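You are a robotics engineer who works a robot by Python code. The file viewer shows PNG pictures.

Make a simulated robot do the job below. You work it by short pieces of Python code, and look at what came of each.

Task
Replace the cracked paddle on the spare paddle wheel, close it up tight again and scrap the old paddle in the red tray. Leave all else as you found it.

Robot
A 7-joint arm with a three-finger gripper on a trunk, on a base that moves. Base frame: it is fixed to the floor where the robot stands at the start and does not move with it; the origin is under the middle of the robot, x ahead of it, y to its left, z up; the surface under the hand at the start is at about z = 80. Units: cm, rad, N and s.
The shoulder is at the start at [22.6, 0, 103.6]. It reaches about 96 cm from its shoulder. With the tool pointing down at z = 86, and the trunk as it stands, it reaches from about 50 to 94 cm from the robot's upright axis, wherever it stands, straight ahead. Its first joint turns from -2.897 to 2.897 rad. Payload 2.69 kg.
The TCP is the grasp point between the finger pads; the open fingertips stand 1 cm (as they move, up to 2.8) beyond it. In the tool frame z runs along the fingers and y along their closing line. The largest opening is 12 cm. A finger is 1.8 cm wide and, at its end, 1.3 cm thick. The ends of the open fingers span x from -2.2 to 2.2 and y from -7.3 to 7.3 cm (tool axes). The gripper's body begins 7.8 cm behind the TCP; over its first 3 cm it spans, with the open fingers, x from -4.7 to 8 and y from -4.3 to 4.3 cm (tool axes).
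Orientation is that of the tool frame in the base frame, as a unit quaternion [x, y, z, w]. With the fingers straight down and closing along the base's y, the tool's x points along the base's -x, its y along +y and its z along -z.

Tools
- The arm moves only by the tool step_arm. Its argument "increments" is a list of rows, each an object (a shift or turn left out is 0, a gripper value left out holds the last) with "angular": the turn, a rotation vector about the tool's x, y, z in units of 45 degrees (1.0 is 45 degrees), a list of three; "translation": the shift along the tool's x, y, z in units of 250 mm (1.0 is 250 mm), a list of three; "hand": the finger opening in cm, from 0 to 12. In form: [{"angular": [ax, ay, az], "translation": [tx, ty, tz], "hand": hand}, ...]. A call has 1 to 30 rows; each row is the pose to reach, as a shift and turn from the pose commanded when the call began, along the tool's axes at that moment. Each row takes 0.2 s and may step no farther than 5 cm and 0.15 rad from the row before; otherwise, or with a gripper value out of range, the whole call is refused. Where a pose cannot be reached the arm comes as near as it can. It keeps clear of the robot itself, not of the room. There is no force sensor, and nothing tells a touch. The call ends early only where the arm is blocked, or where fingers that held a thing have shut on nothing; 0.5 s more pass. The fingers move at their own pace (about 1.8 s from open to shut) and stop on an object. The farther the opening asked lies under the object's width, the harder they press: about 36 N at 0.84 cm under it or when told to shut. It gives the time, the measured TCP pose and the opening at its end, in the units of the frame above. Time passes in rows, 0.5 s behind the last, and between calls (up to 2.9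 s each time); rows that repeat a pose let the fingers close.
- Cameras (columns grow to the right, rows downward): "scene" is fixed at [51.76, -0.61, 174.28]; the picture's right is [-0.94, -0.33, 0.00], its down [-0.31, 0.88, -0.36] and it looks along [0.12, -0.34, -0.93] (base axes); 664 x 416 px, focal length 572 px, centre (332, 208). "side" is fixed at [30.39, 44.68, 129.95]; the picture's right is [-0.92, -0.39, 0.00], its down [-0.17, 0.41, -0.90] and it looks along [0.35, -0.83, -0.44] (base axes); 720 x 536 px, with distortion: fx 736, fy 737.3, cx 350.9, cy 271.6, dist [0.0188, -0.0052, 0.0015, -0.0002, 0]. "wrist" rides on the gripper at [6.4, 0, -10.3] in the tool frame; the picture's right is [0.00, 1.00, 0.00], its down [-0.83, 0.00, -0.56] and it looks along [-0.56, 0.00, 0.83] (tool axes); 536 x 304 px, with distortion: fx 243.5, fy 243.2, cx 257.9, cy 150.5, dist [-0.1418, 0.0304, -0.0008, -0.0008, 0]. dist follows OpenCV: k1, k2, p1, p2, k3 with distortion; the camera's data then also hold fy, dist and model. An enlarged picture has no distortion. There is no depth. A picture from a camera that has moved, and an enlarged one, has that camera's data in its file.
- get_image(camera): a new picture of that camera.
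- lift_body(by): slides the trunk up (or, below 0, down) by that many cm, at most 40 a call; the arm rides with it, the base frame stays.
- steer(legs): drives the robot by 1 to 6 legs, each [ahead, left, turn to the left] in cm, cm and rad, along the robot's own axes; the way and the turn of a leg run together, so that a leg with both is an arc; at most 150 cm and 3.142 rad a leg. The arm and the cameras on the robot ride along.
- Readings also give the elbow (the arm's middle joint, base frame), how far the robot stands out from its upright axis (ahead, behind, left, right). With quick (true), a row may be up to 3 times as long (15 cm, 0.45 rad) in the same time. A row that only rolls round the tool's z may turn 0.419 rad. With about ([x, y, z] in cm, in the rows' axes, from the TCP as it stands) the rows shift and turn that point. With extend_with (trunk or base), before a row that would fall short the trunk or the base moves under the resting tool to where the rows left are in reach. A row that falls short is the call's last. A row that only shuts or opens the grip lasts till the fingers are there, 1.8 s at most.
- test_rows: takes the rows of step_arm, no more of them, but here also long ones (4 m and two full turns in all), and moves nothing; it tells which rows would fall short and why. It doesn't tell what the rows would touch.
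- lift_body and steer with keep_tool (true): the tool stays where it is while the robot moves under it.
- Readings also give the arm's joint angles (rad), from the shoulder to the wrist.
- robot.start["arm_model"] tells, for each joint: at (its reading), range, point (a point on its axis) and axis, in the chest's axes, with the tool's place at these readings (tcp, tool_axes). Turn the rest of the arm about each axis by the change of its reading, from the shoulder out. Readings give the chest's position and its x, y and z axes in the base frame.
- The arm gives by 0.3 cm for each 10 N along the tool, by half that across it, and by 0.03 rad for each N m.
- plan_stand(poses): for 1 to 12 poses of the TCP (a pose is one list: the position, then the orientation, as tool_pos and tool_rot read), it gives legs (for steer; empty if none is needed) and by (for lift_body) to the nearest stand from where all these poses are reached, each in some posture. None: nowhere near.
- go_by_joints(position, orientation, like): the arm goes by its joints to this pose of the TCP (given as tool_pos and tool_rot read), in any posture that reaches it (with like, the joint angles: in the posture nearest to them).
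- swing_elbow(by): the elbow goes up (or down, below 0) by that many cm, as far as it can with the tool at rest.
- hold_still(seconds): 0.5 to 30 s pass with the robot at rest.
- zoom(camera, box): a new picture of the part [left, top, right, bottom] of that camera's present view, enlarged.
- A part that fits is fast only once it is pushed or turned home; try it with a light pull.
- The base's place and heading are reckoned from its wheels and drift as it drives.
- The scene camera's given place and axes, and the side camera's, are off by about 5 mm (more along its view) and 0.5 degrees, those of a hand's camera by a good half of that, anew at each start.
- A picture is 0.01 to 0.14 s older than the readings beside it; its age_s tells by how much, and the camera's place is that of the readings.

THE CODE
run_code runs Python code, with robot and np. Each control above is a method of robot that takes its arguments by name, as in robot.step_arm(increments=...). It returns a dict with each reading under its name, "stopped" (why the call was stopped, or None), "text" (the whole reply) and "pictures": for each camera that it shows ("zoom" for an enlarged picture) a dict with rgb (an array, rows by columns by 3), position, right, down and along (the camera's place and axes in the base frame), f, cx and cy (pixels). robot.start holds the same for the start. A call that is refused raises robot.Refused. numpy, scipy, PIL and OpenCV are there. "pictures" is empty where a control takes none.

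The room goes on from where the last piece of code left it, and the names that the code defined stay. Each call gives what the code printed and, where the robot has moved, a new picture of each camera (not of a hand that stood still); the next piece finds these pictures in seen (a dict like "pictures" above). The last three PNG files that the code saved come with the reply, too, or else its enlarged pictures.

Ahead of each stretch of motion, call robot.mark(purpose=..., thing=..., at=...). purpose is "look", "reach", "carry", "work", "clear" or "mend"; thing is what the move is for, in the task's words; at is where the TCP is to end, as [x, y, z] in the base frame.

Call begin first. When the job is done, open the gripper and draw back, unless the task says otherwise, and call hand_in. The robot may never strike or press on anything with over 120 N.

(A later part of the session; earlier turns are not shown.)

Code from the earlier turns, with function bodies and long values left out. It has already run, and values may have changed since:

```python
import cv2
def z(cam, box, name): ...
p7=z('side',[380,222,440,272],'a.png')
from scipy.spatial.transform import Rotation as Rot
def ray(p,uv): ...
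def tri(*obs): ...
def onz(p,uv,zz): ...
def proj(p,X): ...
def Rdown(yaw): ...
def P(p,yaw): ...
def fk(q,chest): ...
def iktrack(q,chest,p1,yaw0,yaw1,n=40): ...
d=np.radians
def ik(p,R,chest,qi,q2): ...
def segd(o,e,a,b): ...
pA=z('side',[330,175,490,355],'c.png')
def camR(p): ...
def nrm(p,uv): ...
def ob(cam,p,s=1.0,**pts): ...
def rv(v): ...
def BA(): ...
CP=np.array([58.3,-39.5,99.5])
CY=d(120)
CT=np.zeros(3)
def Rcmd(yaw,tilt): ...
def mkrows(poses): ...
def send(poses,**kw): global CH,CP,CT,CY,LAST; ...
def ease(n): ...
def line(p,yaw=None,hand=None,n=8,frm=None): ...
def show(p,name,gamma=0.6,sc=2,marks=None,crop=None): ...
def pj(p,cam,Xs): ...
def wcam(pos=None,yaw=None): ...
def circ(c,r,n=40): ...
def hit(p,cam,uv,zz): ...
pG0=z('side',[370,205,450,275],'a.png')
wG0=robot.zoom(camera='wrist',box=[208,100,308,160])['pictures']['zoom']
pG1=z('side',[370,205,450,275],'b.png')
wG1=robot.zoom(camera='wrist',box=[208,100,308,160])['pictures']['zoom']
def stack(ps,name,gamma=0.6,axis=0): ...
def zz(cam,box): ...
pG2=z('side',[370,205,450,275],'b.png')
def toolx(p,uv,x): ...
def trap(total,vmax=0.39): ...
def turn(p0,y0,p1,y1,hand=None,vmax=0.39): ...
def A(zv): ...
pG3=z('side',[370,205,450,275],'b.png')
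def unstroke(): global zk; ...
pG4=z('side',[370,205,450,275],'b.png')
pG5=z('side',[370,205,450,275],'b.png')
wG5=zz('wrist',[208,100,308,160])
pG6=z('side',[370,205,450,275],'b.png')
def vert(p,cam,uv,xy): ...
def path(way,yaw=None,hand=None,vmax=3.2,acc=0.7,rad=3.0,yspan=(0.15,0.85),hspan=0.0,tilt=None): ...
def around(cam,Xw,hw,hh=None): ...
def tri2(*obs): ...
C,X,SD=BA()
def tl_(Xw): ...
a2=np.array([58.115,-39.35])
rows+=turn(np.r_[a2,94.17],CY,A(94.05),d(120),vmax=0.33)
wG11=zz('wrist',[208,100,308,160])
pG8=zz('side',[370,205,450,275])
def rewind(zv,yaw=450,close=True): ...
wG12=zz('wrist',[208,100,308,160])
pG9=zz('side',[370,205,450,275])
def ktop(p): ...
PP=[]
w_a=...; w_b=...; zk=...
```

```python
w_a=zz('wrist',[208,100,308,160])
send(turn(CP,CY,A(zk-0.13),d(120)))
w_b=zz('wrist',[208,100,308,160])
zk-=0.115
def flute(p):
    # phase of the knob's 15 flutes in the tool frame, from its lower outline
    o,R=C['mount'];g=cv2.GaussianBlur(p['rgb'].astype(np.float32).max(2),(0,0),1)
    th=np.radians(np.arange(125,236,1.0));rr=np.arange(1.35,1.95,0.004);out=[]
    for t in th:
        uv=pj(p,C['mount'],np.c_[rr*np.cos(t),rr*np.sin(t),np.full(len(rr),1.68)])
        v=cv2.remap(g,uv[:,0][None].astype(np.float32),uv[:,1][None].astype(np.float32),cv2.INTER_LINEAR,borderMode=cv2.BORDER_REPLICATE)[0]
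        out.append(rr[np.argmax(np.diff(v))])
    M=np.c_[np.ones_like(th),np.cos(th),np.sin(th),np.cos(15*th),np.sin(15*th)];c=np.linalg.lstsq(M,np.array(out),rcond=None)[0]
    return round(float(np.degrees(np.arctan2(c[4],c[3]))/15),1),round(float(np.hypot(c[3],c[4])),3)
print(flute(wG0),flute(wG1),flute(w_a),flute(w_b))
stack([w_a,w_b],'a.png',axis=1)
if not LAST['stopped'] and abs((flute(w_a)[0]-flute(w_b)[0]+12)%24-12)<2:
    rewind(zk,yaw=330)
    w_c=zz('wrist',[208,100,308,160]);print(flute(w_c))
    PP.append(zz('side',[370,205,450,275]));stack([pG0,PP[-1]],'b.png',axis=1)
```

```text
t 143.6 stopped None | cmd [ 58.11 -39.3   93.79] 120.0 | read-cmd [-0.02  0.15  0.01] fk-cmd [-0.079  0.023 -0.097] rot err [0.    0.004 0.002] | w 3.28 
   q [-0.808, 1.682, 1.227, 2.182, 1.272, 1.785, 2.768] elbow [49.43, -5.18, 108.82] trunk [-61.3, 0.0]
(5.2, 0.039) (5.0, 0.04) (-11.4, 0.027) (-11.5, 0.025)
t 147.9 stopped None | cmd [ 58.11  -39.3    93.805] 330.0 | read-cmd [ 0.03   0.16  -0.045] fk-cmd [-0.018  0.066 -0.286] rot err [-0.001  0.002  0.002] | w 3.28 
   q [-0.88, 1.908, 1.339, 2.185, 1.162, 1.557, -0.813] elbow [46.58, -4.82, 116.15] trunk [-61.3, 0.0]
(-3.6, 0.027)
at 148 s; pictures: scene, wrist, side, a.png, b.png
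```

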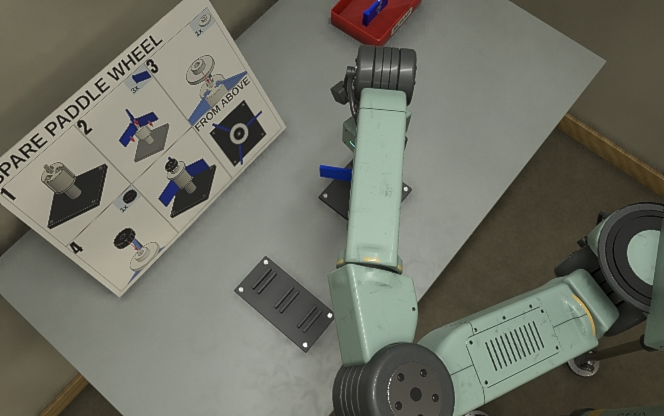

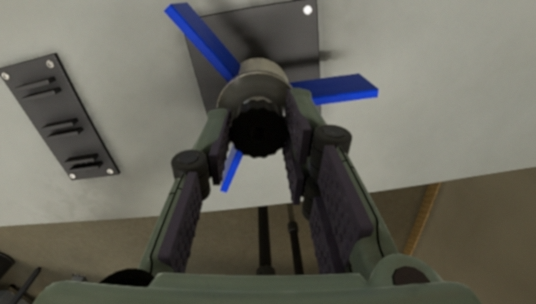

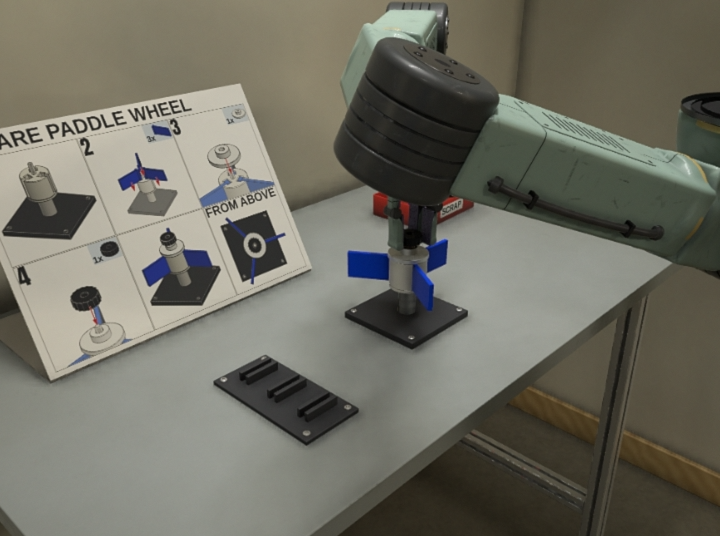

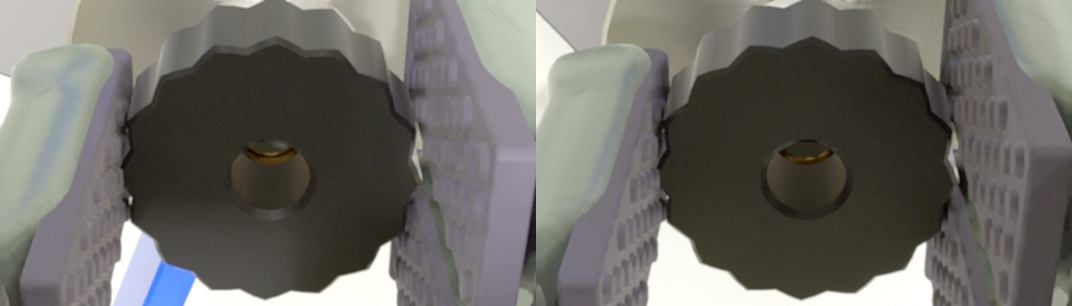

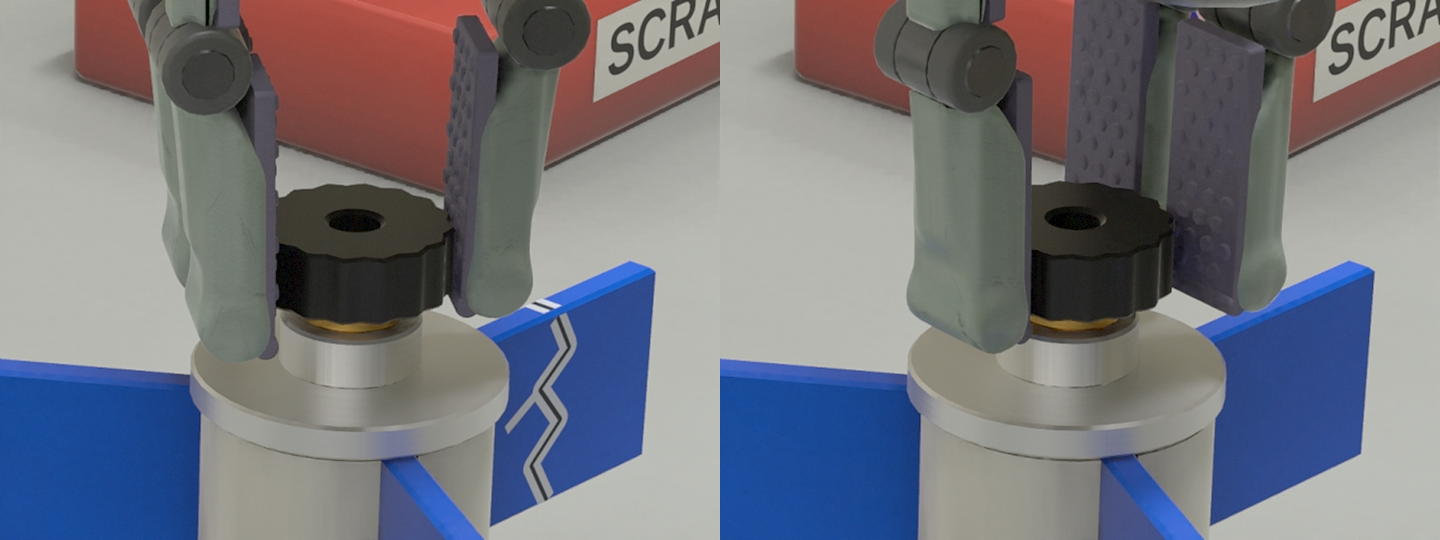

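```python
def lag():
    R=rv([0,0,.0063])@fk(np.array(LAST['joint angles']),np.zeros(3))[1];return Rot.from_matrix(R@Rdown(CY).as_matrix().T).as_rotvec()
print('before',lag())
send(line(A(zk-0.06),yaw=d(205),n=12))
w_d=zz('wrist',[208,100,308,160]);print(flute(w_c),flute(w_d),lag())
stack([w_c,w_d],'a.png',axis=1)
PP.append(zz('side',[370,205,450,275]));stack([pG0,PP[-1]],'b.png',axis=1)
```

```text
before [-0.001  0.002  0.001]
t 150.7 stopped None | cmd [ 58.11  -39.3    93.745] 205.0 | read-cmd [-0.04   0.1   -0.085] fk-cmd [-0.005 -0.046 -0.105] rot err [0.002 0.    0.005] | w 3.28 
   q [-0.836, 1.77, 1.272, 2.183, 1.234, 1.695, 1.309] elbow [48.47, -5.05, 111.87] trunk [-61.3, 0.0]
(-3.6, 0.027) (-3.6, 0.026) [0.001 0.001 0.005]
at 151 s; pictures: scene, wrist, side, a.png, b.png
```

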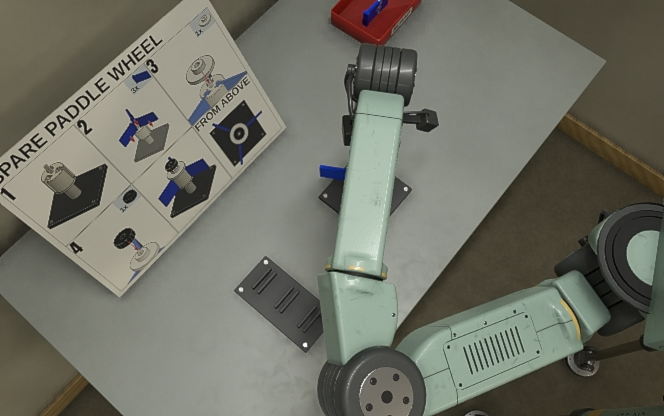

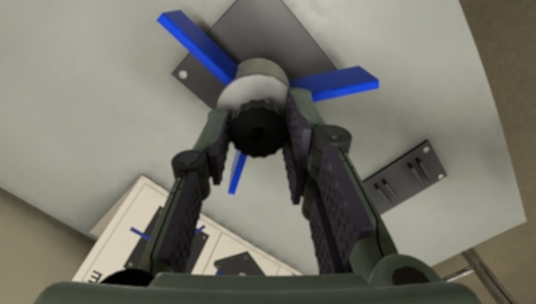

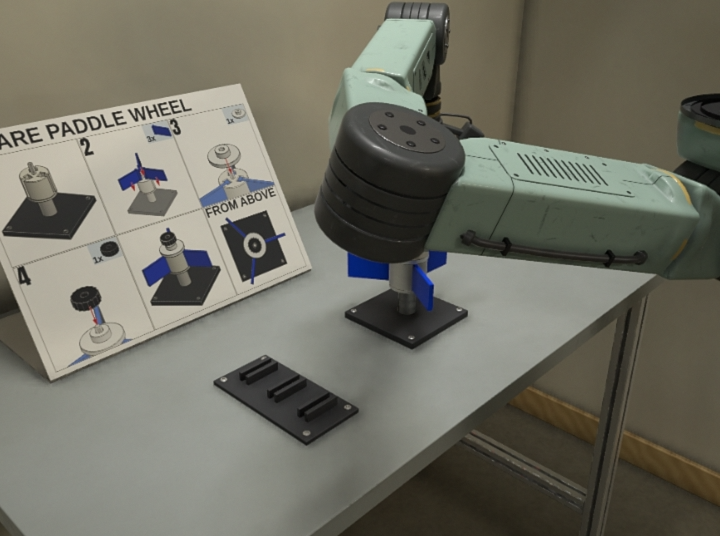

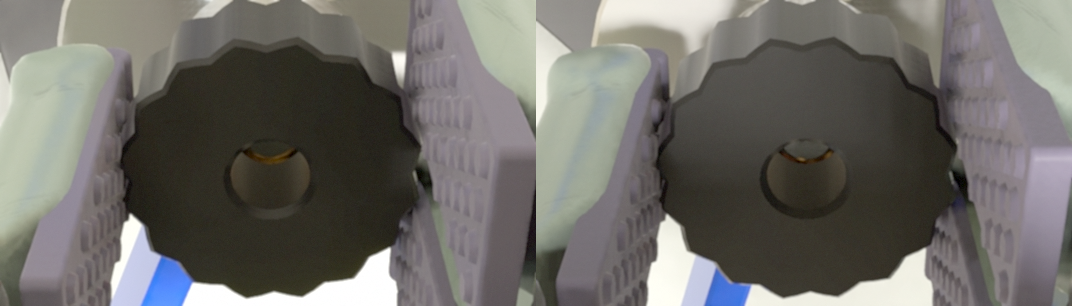

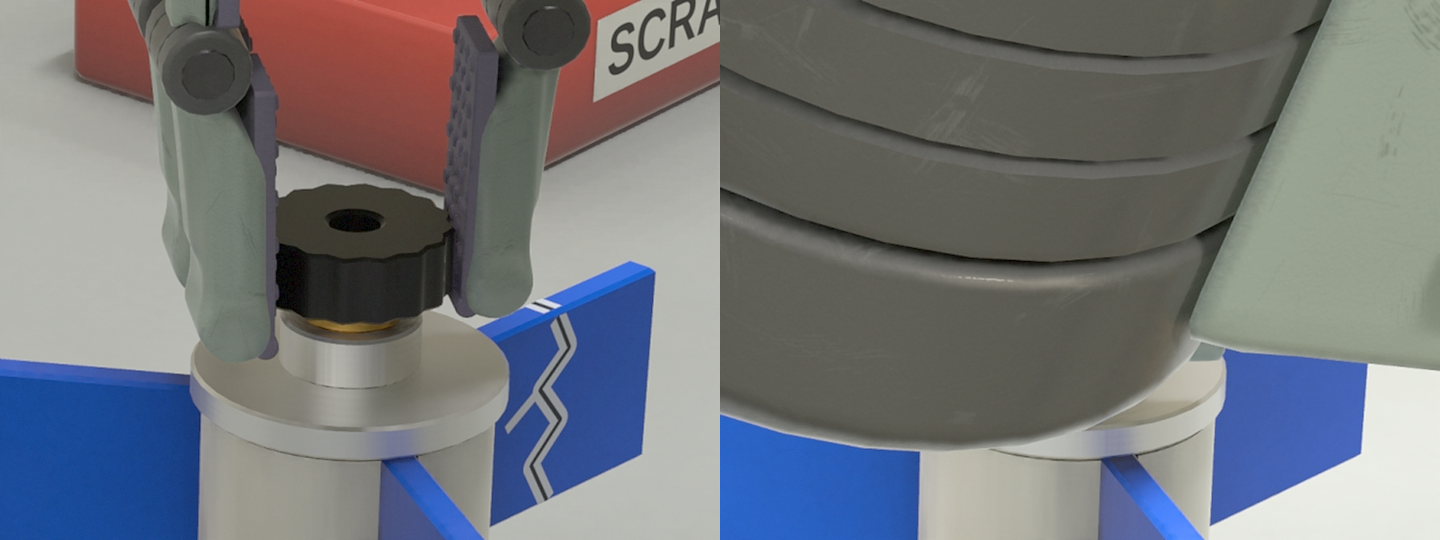

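```python
send(line(A(zk-0.07),yaw=d(185),n=5))
w_e=zz('wrist',[208,100,308,160]);print(flute(w_d),flute(w_e),lag())
stack([w_d,w_e],'a.png',axis=1)
wF=zz('wrist',[140,0,390,140]);show(wF,'b.png',marks=[(pj(wF,wcam(),[X[k] for k in ('sB','sC','sD','cB','cC','cD','t2','t3')]),(255,0,0))])
```

```text
t 152.0 stopped None | cmd [ 58.11  -39.3    93.735] 185.0 | read-cmd [-0.06   0.09  -0.085] fk-cmd [-0.007  0.018 -0.214] rot err [0.002 0.004 0.013] | w 3.28 
   q [-0.84, 1.777, 1.279, 2.183, 1.23, 1.686, 1.653] elbow [48.32, -4.85, 112.17] trunk [-61.3, 0.0]
(-3.6, 0.026) (-4.2, 0.023) [0.002 0.003 0.015]
at 152 s; pictures: scene, wrist, side, a.png, b.png
```

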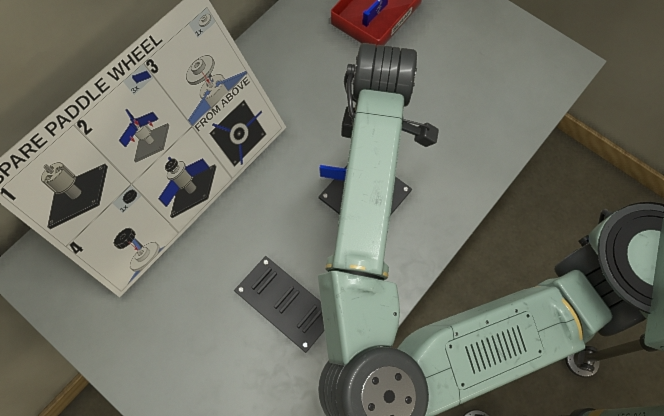

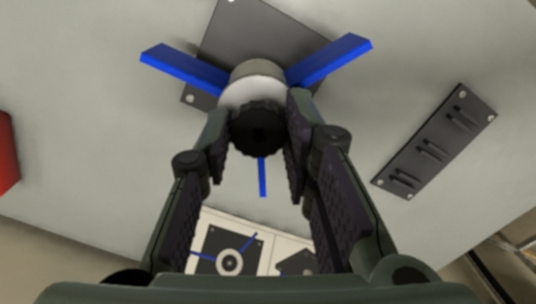

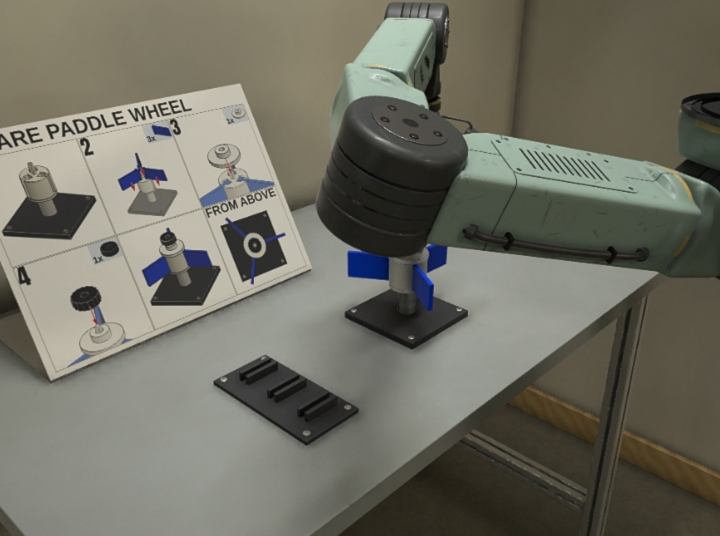

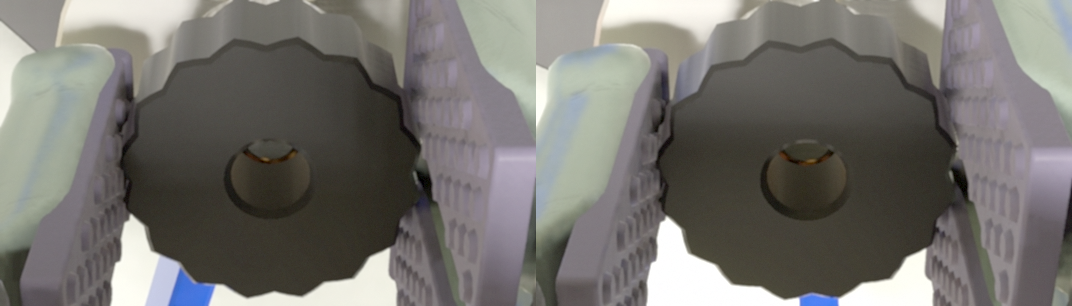

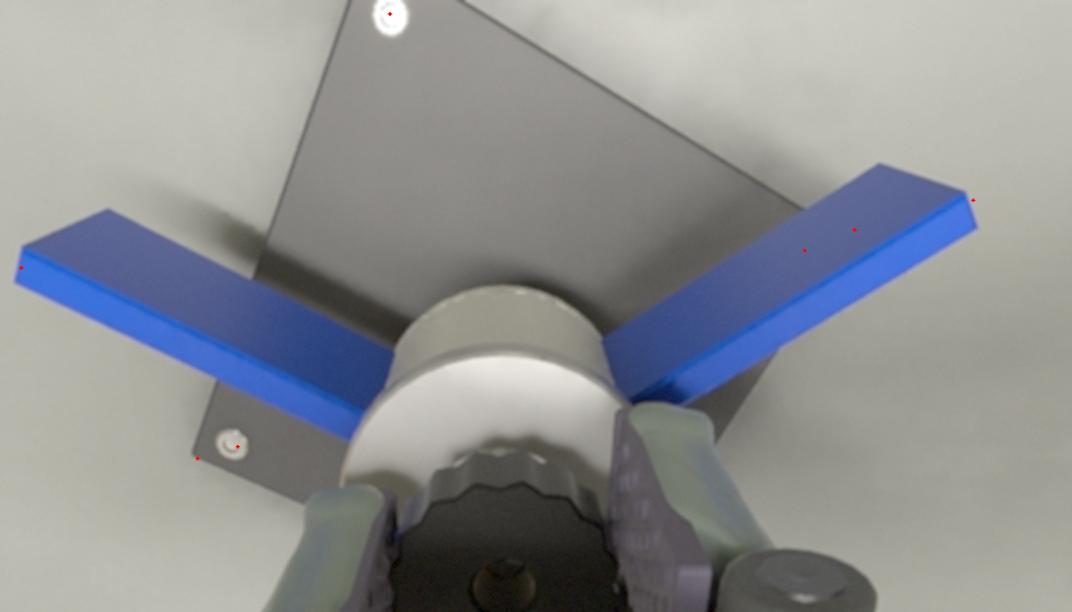

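```python
send(line(A(zk-0.075),yaw=d(175),n=4))
w_f=zz('wrist',[208,100,308,160]);print(flute(w_e),flute(w_f),lag())
stack([w_e,w_f],'a.png',axis=1)
```

```text
t 153.0 stopped None | cmd [ 58.11 -39.3   93.73] 175.0 | read-cmd [-0.1   0.17  0.04] fk-cmd [-0.013  0.017 -0.18 ] rot err [0.    0.002 0.019] | w 3.28 
   q [-0.833, 1.754, 1.267, 2.183, 1.241, 1.709, 1.813] elbow [48.6, -4.96, 111.26] trunk [-61.3, 0.0]
(-4.2, 0.023) (-6.0, 0.013) [0.001 0.003 0.021]
at 153 s; pictures: scene, wrist, side, a.png
```

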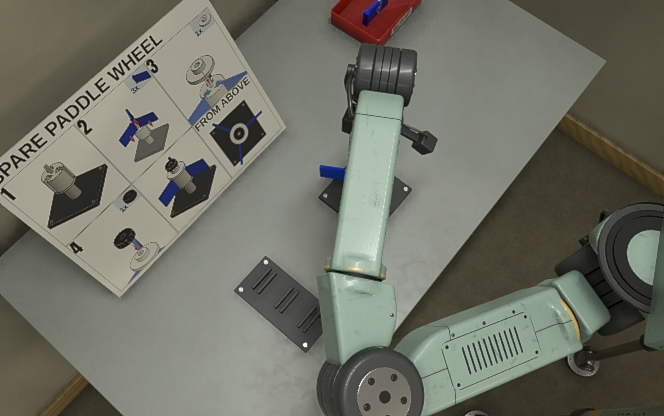

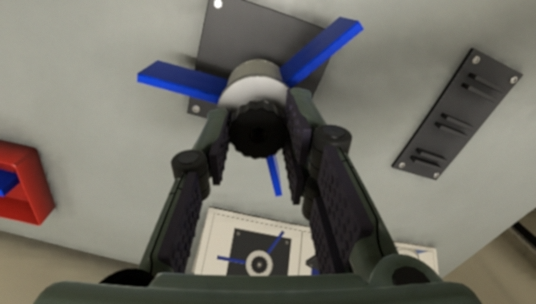

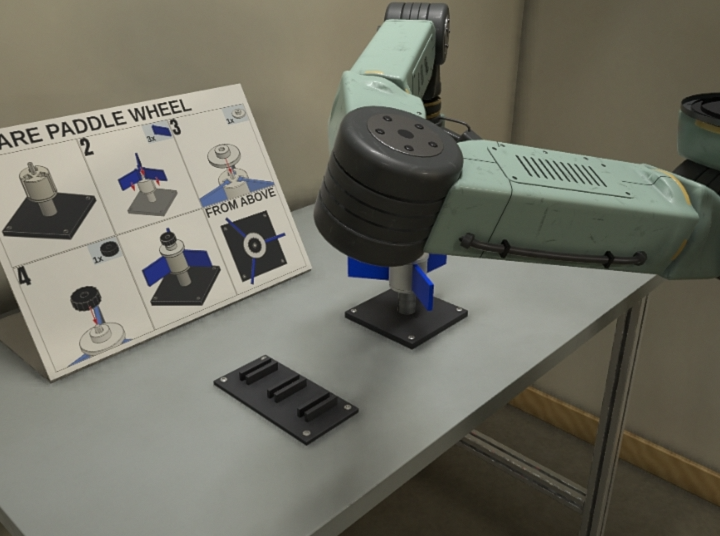

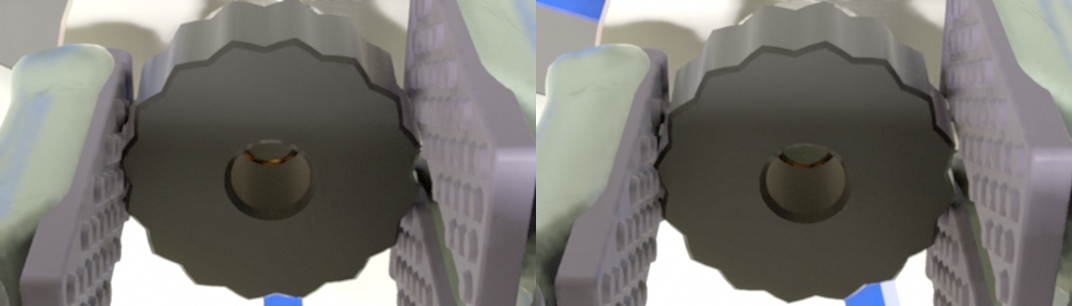

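```python
send(line(A(zk-0.075),yaw=d(166),n=4))
w_g=zz('wrist',[208,100,308,160]);print(flute(w_f),flute(w_g),lag())
stack([w_f,w_g],'a.png',axis=1)
```

```text
t 154.1 stopped None | cmd [ 58.11 -39.3   93.73] 166.0 | read-cmd [-0.11  0.21  0.02] fk-cmd [-0.077  0.056 -0.264] rot err [0.002 0.002 0.022] | w 3.28 
   q [-0.829, 1.731, 1.257, 2.187, 1.253, 1.728, 1.963] elbow [49.0, -4.87, 110.64] trunk [-61.3, 0.0]
(-6.0, 0.013) (-10.4, 0.009) [-0.     0.003  0.02 ]
at 154 s; pictures: scene, wrist, side, a.png
```

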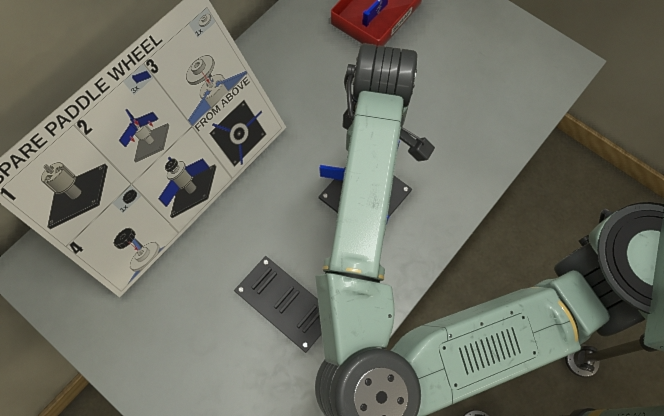

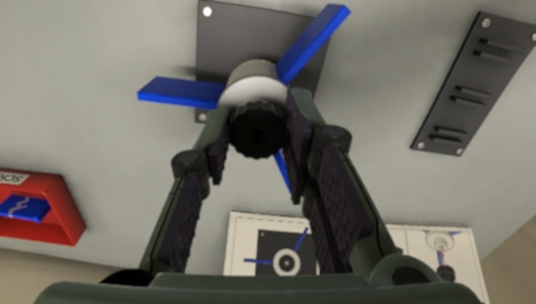

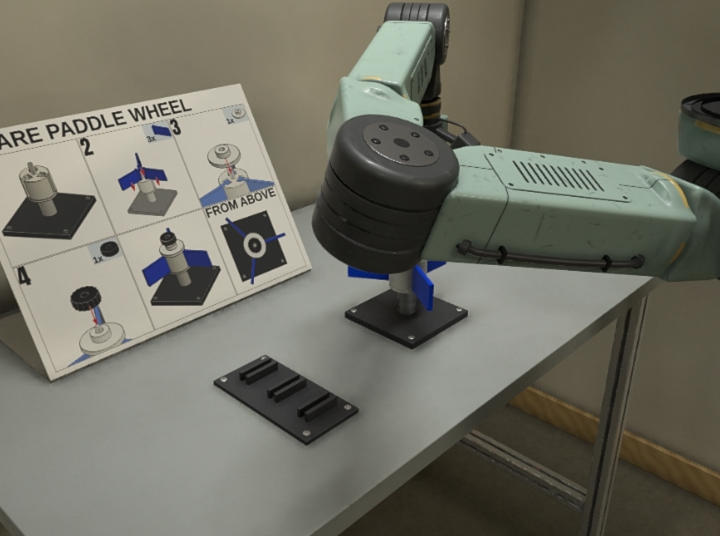

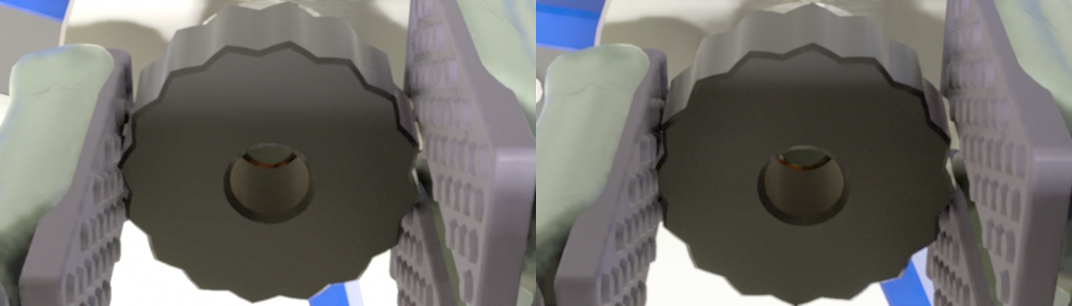

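```python
robot.mark(purpose='clear',thing='spare paddle wheel',at=[52.0,-52.0,108.0])
rows=[(CP.copy(),CY,5.5,CT)]+path([A(103),[52,-52,108]],hand=9.0,rad=[5],acc=0.6)
t_=robot.test_rows(increments=mkrows(rows))['text'];print(len(rows),t_)
if t_.startswith('every'):
    send(rows)
    pZ=zz('side',[380,222,440,272]);stack([p7,pZ],'a.png',axis=1)
    pZ2=zz('side',[330,175,490,355]);stack([pA,pZ2],'b.png',axis=1)
```

```text
14 every row is in reach
t 157.7 stopped None | cmd [ 52. -52. 108.] 166.0 | read-cmd [0.01 0.11 0.11] fk-cmd [-0.07   0.058 -0.155] rot err [0.    0.002 0.004] | w 8.99 
   q [-0.478, 2.053, 1.093, 1.936, 0.934, 1.789, 1.74] elbow [51.42, -16.96, 121.74] trunk [-61.3, 0.0]
at 158 s; pictures: scene, wrist, side, a.png, b.png
```

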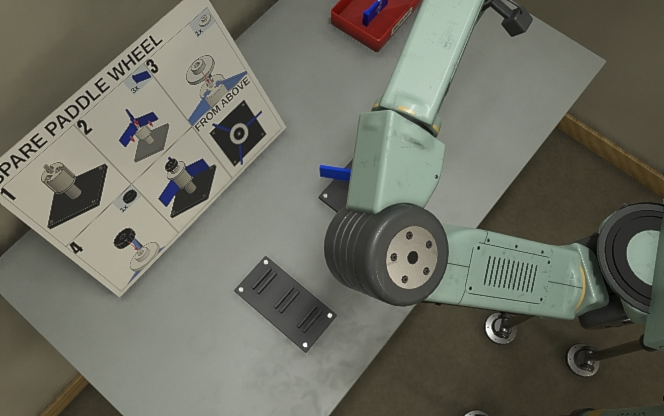

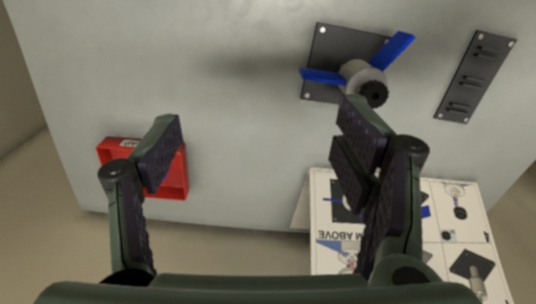

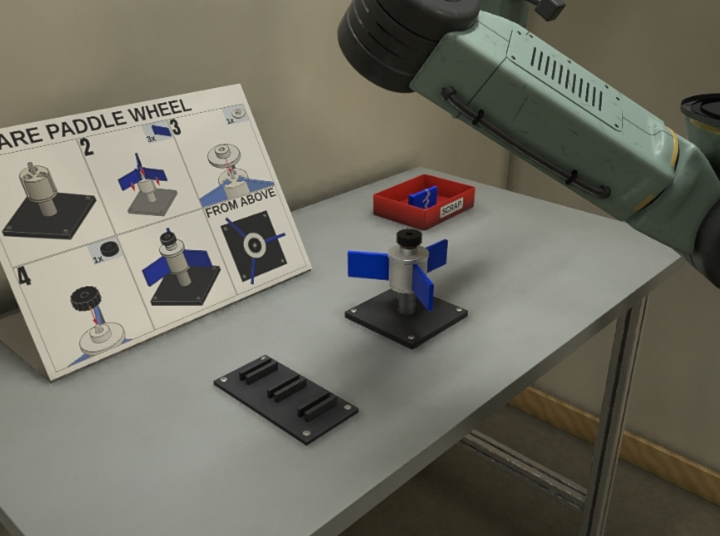

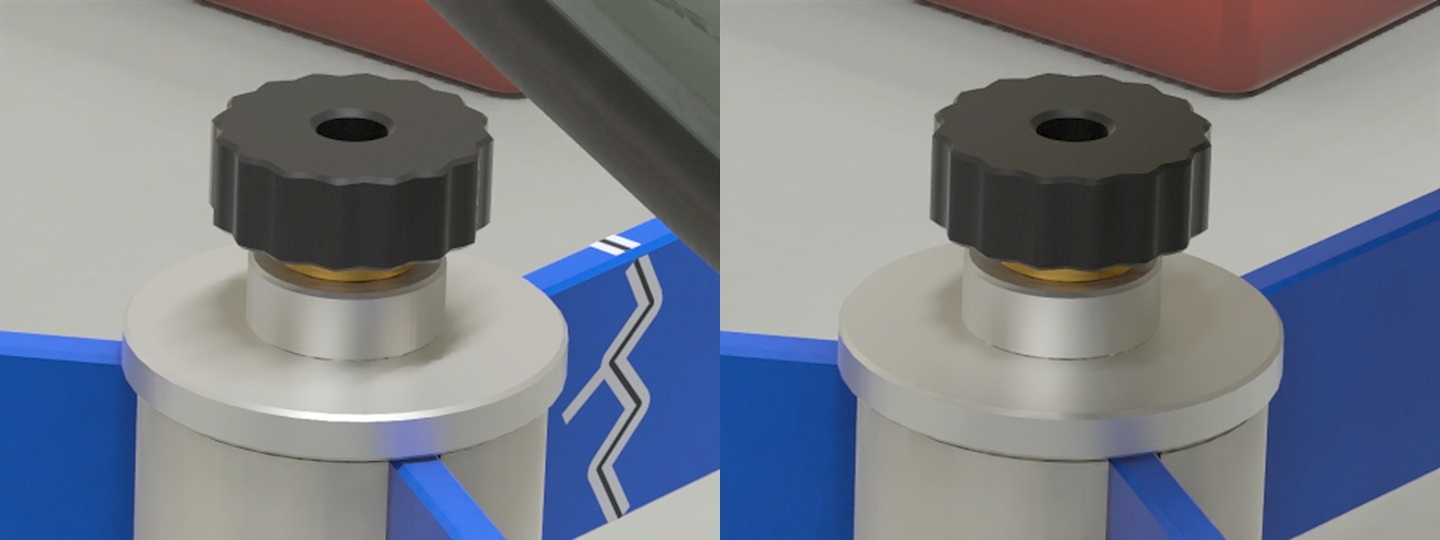

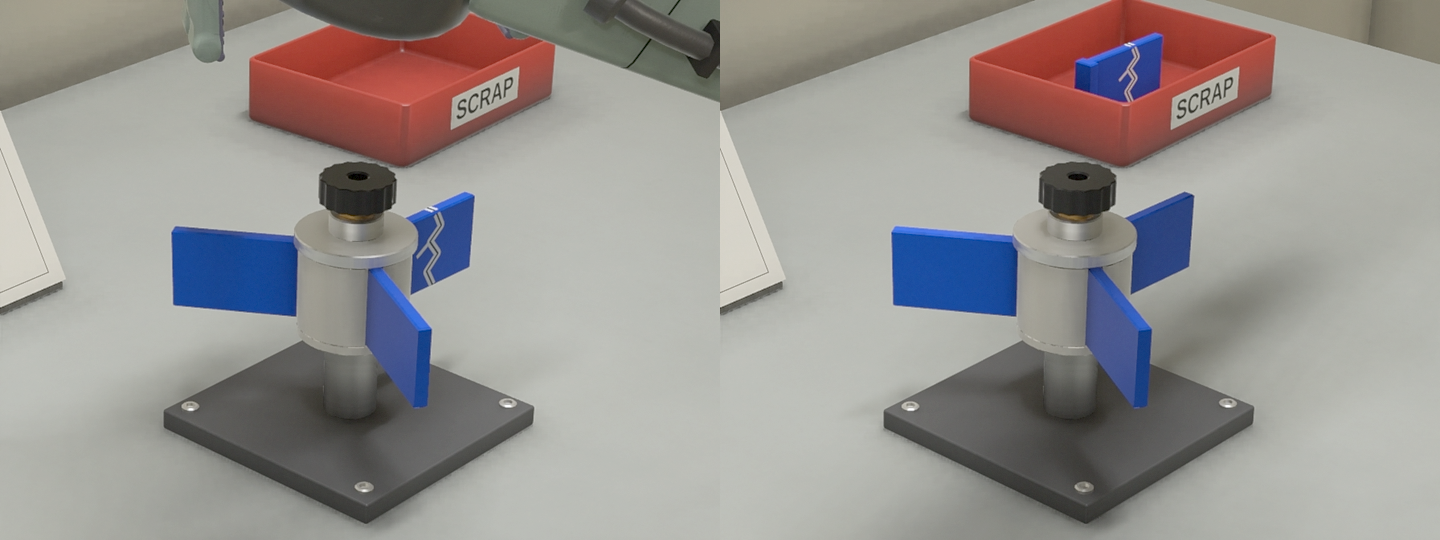

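Request:
hand_in()

```text
Handed in.
```

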